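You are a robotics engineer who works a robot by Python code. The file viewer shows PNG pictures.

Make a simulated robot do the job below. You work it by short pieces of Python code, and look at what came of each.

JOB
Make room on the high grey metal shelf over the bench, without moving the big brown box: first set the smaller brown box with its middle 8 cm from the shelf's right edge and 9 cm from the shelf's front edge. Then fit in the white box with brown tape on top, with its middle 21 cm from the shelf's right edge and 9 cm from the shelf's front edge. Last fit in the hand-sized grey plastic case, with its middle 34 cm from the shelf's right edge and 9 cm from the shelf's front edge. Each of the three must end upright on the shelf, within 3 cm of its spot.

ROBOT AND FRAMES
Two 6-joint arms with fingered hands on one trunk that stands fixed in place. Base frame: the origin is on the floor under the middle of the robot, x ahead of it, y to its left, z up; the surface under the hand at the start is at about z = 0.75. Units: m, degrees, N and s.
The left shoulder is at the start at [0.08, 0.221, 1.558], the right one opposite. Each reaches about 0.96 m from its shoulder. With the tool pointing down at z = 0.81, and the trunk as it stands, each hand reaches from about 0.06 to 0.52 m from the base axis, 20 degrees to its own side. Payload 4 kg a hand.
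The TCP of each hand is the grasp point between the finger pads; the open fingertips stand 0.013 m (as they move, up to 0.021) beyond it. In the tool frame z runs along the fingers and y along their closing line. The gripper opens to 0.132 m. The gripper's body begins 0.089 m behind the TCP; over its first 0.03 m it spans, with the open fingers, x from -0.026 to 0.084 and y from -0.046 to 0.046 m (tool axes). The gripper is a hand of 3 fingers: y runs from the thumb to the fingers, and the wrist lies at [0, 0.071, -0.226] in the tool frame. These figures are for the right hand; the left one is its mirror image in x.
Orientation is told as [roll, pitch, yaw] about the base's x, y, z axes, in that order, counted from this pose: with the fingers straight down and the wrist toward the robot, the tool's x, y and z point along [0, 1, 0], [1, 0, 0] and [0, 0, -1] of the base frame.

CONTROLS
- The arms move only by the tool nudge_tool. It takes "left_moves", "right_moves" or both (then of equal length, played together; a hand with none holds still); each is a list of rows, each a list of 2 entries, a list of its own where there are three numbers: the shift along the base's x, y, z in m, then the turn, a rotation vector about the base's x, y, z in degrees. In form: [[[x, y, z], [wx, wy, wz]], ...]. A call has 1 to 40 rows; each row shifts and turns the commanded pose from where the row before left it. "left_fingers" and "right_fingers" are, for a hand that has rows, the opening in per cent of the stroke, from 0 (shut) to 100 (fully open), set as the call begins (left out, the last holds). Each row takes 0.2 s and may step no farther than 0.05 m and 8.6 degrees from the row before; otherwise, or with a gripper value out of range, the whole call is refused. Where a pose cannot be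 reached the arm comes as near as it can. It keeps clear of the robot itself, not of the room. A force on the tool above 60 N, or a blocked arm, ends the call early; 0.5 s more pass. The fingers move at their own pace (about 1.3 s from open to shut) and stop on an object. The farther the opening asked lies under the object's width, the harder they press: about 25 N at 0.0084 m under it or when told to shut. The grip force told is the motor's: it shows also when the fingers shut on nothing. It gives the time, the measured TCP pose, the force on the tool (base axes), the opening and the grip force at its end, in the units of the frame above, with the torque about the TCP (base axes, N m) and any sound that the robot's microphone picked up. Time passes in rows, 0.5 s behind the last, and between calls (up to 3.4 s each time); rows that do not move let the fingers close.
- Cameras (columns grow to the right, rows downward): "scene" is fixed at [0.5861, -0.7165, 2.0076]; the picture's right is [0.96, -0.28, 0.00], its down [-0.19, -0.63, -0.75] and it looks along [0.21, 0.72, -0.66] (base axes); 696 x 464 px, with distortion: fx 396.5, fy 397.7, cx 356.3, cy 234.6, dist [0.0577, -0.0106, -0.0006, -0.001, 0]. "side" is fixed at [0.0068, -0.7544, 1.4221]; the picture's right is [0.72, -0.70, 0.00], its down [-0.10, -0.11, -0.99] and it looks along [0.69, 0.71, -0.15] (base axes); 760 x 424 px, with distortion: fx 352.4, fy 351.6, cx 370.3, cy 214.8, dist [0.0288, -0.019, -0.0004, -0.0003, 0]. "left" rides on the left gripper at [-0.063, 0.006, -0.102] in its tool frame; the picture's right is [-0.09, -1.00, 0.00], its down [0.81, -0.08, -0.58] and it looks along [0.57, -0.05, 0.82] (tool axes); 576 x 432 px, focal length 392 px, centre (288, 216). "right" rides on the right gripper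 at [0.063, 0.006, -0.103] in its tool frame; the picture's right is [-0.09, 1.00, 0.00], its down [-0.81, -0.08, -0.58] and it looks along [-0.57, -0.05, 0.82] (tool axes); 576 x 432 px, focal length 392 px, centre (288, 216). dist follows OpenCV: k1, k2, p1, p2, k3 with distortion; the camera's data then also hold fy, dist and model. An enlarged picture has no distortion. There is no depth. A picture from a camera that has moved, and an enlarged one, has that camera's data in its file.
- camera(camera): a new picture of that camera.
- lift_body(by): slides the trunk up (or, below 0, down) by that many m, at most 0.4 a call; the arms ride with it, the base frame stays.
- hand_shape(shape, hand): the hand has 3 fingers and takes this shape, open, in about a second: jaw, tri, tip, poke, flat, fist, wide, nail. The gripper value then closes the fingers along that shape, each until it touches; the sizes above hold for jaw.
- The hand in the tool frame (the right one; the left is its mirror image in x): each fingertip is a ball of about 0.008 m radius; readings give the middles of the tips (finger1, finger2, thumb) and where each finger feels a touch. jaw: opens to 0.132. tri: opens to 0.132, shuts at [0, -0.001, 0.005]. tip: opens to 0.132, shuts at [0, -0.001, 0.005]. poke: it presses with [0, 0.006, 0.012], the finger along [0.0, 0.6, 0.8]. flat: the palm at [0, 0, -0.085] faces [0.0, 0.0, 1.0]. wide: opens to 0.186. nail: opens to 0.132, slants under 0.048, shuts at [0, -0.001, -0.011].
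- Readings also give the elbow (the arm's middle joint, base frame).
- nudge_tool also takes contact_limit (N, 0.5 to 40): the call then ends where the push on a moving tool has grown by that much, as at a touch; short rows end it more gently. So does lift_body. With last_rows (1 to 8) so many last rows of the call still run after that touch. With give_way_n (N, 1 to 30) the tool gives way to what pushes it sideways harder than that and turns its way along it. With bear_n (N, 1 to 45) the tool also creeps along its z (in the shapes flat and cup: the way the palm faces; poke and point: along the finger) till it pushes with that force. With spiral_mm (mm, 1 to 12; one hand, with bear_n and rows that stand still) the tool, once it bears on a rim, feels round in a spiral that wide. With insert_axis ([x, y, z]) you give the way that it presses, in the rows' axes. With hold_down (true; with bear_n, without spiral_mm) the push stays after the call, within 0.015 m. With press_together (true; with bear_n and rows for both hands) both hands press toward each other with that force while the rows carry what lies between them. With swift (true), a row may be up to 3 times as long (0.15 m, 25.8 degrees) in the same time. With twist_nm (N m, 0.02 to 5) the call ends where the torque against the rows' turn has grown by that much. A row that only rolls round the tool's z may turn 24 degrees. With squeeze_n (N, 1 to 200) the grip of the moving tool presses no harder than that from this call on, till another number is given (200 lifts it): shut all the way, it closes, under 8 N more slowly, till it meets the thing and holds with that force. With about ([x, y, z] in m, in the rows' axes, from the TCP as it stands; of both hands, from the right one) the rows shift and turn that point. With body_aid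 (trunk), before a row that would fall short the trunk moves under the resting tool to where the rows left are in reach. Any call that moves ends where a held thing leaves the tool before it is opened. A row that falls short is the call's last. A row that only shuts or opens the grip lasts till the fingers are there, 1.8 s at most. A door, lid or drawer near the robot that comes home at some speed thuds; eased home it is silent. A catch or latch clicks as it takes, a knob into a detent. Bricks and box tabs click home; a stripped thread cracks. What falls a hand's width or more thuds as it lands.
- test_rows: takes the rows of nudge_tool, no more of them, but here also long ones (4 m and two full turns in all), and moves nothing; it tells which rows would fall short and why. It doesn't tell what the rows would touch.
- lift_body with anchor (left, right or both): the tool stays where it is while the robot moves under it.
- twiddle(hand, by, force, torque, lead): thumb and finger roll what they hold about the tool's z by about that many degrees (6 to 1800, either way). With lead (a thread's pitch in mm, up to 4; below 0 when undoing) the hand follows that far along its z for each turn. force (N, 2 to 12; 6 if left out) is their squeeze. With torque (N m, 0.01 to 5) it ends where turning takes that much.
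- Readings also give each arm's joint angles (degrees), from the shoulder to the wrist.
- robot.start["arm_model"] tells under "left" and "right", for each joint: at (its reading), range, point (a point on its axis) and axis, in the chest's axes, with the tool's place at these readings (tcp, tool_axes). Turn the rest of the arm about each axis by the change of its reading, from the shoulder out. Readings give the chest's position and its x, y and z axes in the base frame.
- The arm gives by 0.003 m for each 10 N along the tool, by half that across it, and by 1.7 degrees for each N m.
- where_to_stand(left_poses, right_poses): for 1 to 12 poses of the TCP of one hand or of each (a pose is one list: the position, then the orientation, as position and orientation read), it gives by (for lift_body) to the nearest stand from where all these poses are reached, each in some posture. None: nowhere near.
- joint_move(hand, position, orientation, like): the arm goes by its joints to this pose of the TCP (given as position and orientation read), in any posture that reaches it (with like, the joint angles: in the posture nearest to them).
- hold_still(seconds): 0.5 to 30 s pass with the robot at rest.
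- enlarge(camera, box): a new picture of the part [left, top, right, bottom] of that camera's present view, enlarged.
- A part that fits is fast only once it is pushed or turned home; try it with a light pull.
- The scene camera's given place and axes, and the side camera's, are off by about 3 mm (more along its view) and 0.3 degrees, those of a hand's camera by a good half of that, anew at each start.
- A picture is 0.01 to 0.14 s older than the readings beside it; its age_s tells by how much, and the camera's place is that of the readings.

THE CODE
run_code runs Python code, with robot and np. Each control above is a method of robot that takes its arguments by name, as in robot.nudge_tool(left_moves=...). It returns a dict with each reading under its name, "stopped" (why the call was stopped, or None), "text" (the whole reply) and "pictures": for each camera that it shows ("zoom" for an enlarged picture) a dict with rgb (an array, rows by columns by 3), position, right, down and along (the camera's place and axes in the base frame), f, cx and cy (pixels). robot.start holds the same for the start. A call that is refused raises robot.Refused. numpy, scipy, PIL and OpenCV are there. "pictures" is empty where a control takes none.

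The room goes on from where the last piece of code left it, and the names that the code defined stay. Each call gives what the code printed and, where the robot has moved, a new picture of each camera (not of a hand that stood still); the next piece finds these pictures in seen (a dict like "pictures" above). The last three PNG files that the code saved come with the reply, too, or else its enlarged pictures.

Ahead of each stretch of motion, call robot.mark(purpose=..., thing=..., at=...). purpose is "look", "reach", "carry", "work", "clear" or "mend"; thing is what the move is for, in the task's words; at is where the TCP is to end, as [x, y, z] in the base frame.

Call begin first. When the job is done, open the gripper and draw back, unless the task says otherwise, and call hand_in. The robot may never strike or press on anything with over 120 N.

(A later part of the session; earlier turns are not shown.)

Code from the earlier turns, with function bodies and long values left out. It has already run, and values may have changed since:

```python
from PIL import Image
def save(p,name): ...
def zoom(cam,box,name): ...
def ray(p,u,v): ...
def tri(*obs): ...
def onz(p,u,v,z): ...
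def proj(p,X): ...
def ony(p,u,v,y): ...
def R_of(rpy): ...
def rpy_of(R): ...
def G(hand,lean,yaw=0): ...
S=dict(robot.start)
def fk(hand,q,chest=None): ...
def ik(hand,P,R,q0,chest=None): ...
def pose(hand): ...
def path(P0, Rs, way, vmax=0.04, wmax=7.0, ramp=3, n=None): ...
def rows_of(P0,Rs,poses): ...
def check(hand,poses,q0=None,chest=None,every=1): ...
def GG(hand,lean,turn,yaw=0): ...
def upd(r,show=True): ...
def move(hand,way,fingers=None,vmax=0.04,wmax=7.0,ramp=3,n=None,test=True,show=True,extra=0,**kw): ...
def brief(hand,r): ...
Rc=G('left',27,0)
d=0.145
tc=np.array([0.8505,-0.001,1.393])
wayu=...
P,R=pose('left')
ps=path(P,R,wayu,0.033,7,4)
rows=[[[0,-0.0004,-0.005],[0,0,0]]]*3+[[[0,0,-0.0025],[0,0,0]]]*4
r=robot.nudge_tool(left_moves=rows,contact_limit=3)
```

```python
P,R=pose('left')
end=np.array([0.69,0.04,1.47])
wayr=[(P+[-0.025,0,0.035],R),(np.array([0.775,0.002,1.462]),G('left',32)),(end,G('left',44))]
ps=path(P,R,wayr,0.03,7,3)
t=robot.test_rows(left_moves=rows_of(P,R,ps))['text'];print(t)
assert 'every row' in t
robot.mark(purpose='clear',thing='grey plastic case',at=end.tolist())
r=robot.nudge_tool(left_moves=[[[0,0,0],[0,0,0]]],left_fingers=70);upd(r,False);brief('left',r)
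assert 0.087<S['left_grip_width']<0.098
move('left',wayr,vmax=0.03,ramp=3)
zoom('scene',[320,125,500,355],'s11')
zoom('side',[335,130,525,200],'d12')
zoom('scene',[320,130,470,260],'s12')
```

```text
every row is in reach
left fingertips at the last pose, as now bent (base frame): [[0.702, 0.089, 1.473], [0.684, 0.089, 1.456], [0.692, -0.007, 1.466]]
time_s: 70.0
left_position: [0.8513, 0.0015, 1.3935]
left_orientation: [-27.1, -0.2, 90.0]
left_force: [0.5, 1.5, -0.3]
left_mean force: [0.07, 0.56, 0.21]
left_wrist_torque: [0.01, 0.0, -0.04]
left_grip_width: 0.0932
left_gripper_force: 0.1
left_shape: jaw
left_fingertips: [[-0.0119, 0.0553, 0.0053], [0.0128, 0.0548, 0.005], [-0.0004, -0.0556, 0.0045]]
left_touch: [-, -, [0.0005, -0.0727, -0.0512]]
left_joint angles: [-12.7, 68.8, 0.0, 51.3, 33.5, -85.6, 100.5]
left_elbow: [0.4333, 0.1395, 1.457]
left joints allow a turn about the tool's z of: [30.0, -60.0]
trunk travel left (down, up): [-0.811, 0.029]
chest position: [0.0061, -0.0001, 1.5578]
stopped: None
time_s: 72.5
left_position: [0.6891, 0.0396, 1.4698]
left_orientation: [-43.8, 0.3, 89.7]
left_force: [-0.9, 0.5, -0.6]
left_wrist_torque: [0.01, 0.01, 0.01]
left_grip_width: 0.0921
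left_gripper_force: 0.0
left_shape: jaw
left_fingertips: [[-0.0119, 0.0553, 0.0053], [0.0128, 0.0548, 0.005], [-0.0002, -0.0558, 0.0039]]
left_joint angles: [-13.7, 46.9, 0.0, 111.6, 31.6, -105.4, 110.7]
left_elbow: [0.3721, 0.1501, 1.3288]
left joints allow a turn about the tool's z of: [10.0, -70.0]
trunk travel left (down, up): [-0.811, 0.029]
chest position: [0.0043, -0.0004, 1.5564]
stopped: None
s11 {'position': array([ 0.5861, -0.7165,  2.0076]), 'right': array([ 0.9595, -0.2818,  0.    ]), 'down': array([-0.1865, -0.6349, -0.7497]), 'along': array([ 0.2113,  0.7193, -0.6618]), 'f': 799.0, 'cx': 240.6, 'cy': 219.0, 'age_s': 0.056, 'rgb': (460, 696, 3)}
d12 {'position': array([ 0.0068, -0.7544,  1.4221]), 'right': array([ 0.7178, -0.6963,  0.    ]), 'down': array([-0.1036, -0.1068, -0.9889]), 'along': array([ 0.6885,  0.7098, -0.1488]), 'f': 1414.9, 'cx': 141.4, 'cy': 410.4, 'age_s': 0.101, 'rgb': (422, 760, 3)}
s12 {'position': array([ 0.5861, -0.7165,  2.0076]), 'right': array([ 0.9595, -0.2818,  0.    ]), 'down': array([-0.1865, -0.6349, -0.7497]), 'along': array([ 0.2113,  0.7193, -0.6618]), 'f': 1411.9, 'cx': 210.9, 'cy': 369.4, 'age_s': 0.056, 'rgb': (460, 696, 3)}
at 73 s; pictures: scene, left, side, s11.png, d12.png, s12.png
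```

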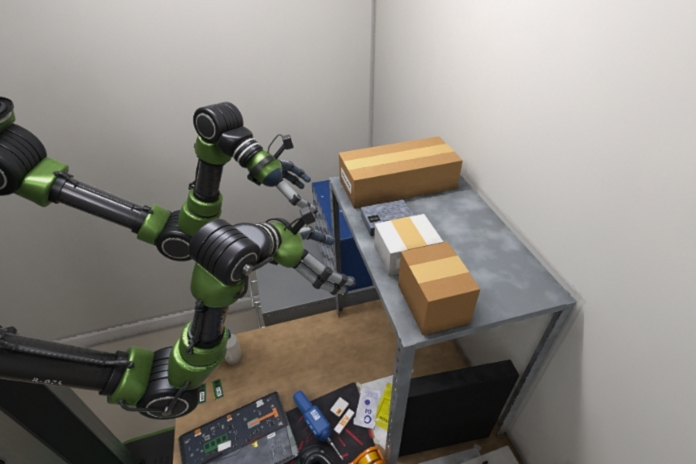

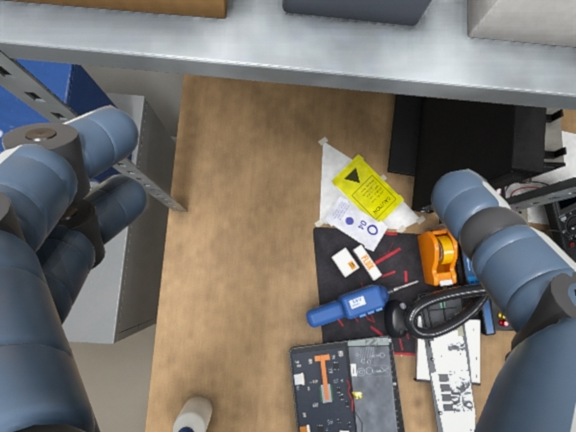

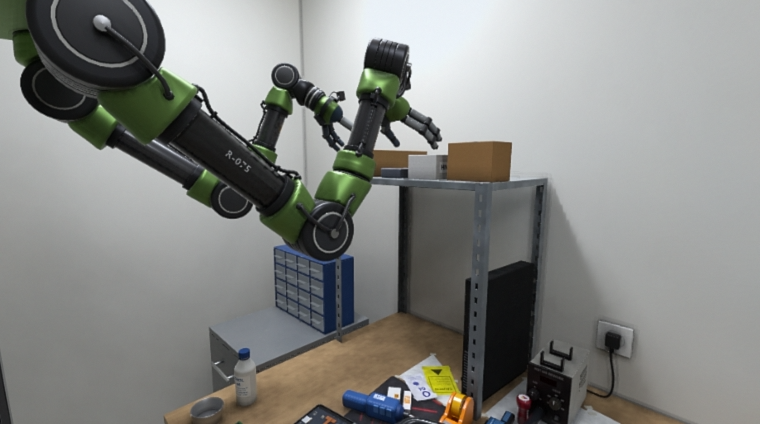

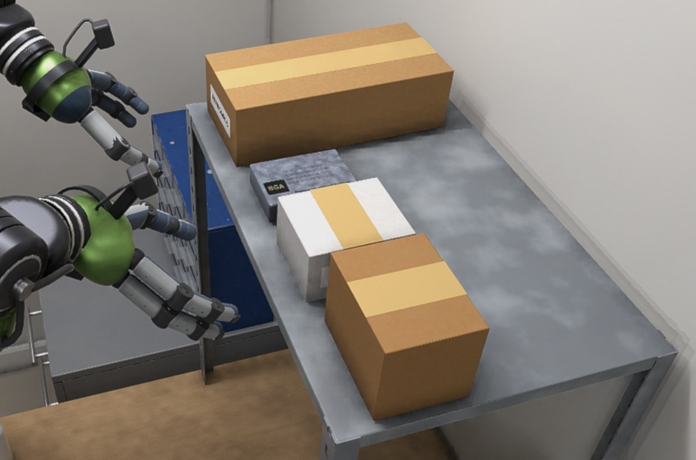

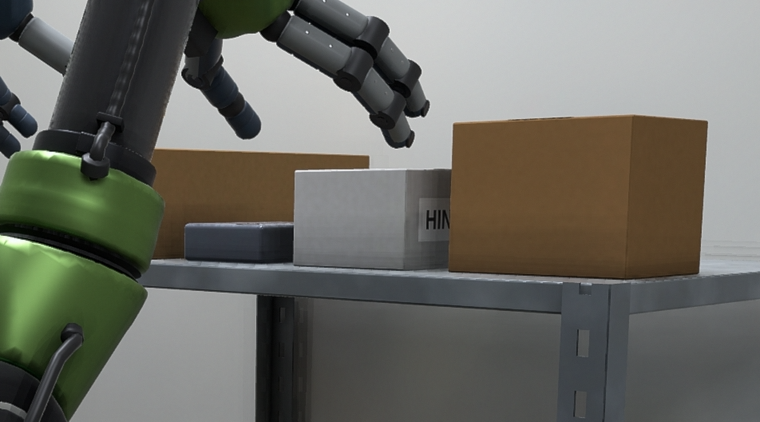

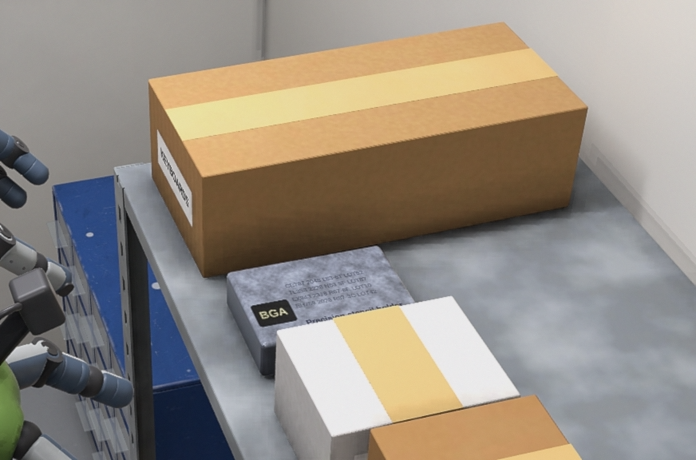

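```python
cor=onz('s11',335,445,1.372); fl=onz('s11',186,105,1.372); print('corner',cor,'front left',fl)
def rep(n,a,b):
    m=(a+b)/2; print(n,'from right %.3f'%(m[1]-cor[1]),'from front %.3f'%(m[0]-(cor[0]+fl[0])/2),m)
rep('brown',onz('s11',386,354,1.472),onz('s11',425,233,1.472))
rep('white',onz('s12',331,436,1.4425),onz('s12',452,295,1.4425))
rep('case',onz('s12',263,347,1.401),onz('s12',379,245,1.401))
print('big',[onz('s12',u,v,1.462) for u,v in [(202,177),(588,107),(504,22),(148,80)]])
a=robot.start['pictures']; 
for cam in ['scene','side']:
    im=np.hstack([a[cam]['rgb'],seen[cam]['rgb']]); Image.fromarray(im.astype(np.uint8)).save('cmp_'+cam+'.png')
```

```text
corner [ 0.7839 -0.3482  1.372 ] front left [0.7835 0.2333 1.372 ]
brown from right 0.077 from front 0.093 [ 0.87685 -0.27085  1.472  ]
white from right 0.221 from front 0.092 [ 0.87605 -0.1269   1.4425 ]
case from right 0.345 from front 0.093 [ 0.8767  -0.00335  1.401  ]
big [array([0.811 , 0.0708, 1.462 ]), array([1.1106, 0.0793, 1.462 ]), array([1.1077, 0.2174, 1.462 ]), array([0.8081, 0.2091, 1.462 ])]
at 73 s; pictures: cmp_scene.png, cmp_side.png
```

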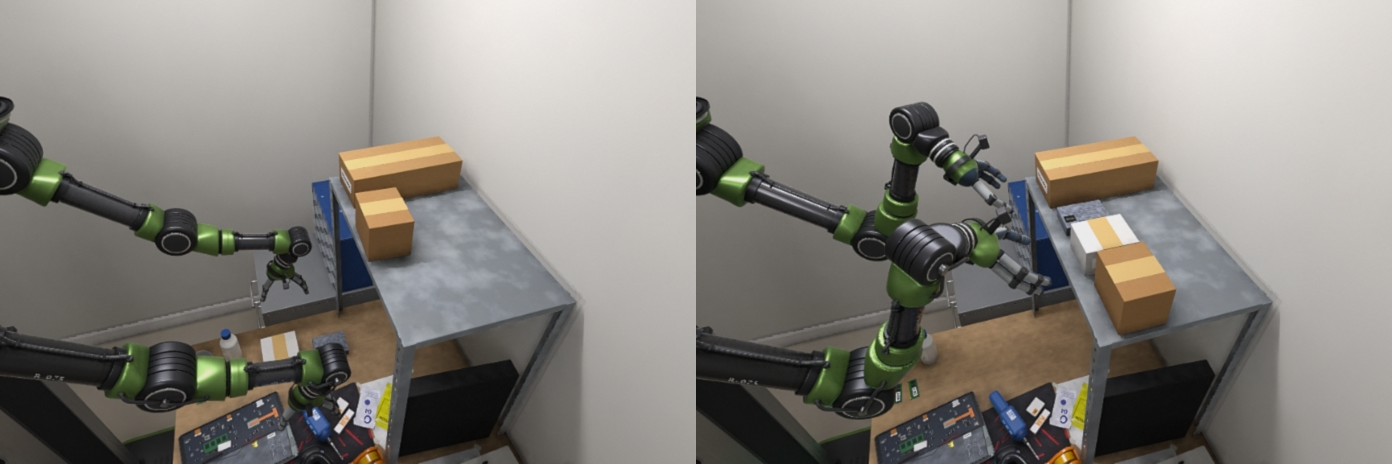

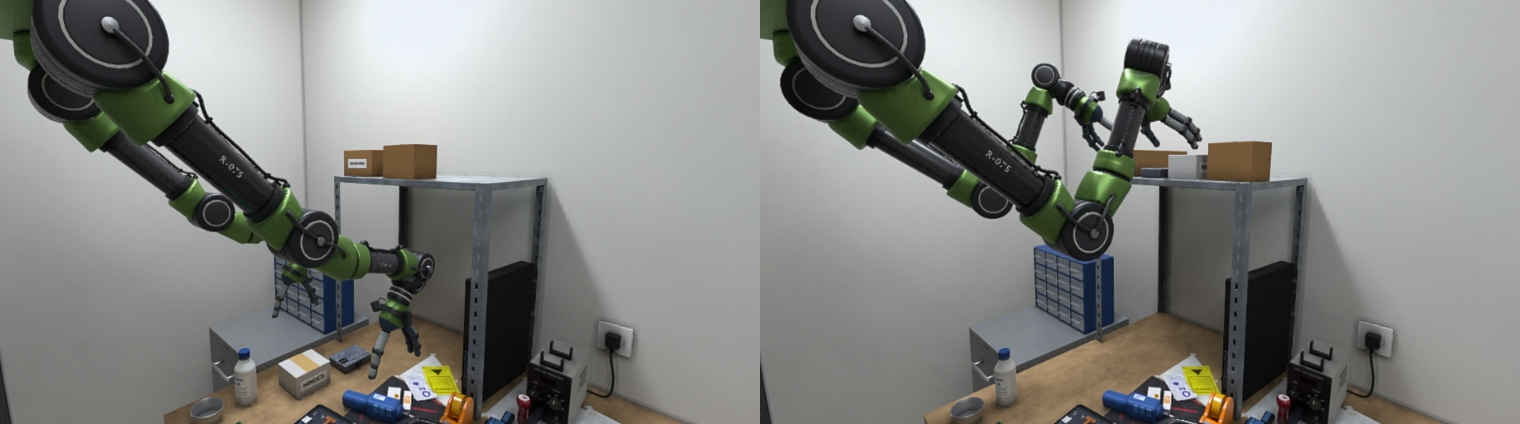

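Request:
hand_in()

```text
Handed in.
```

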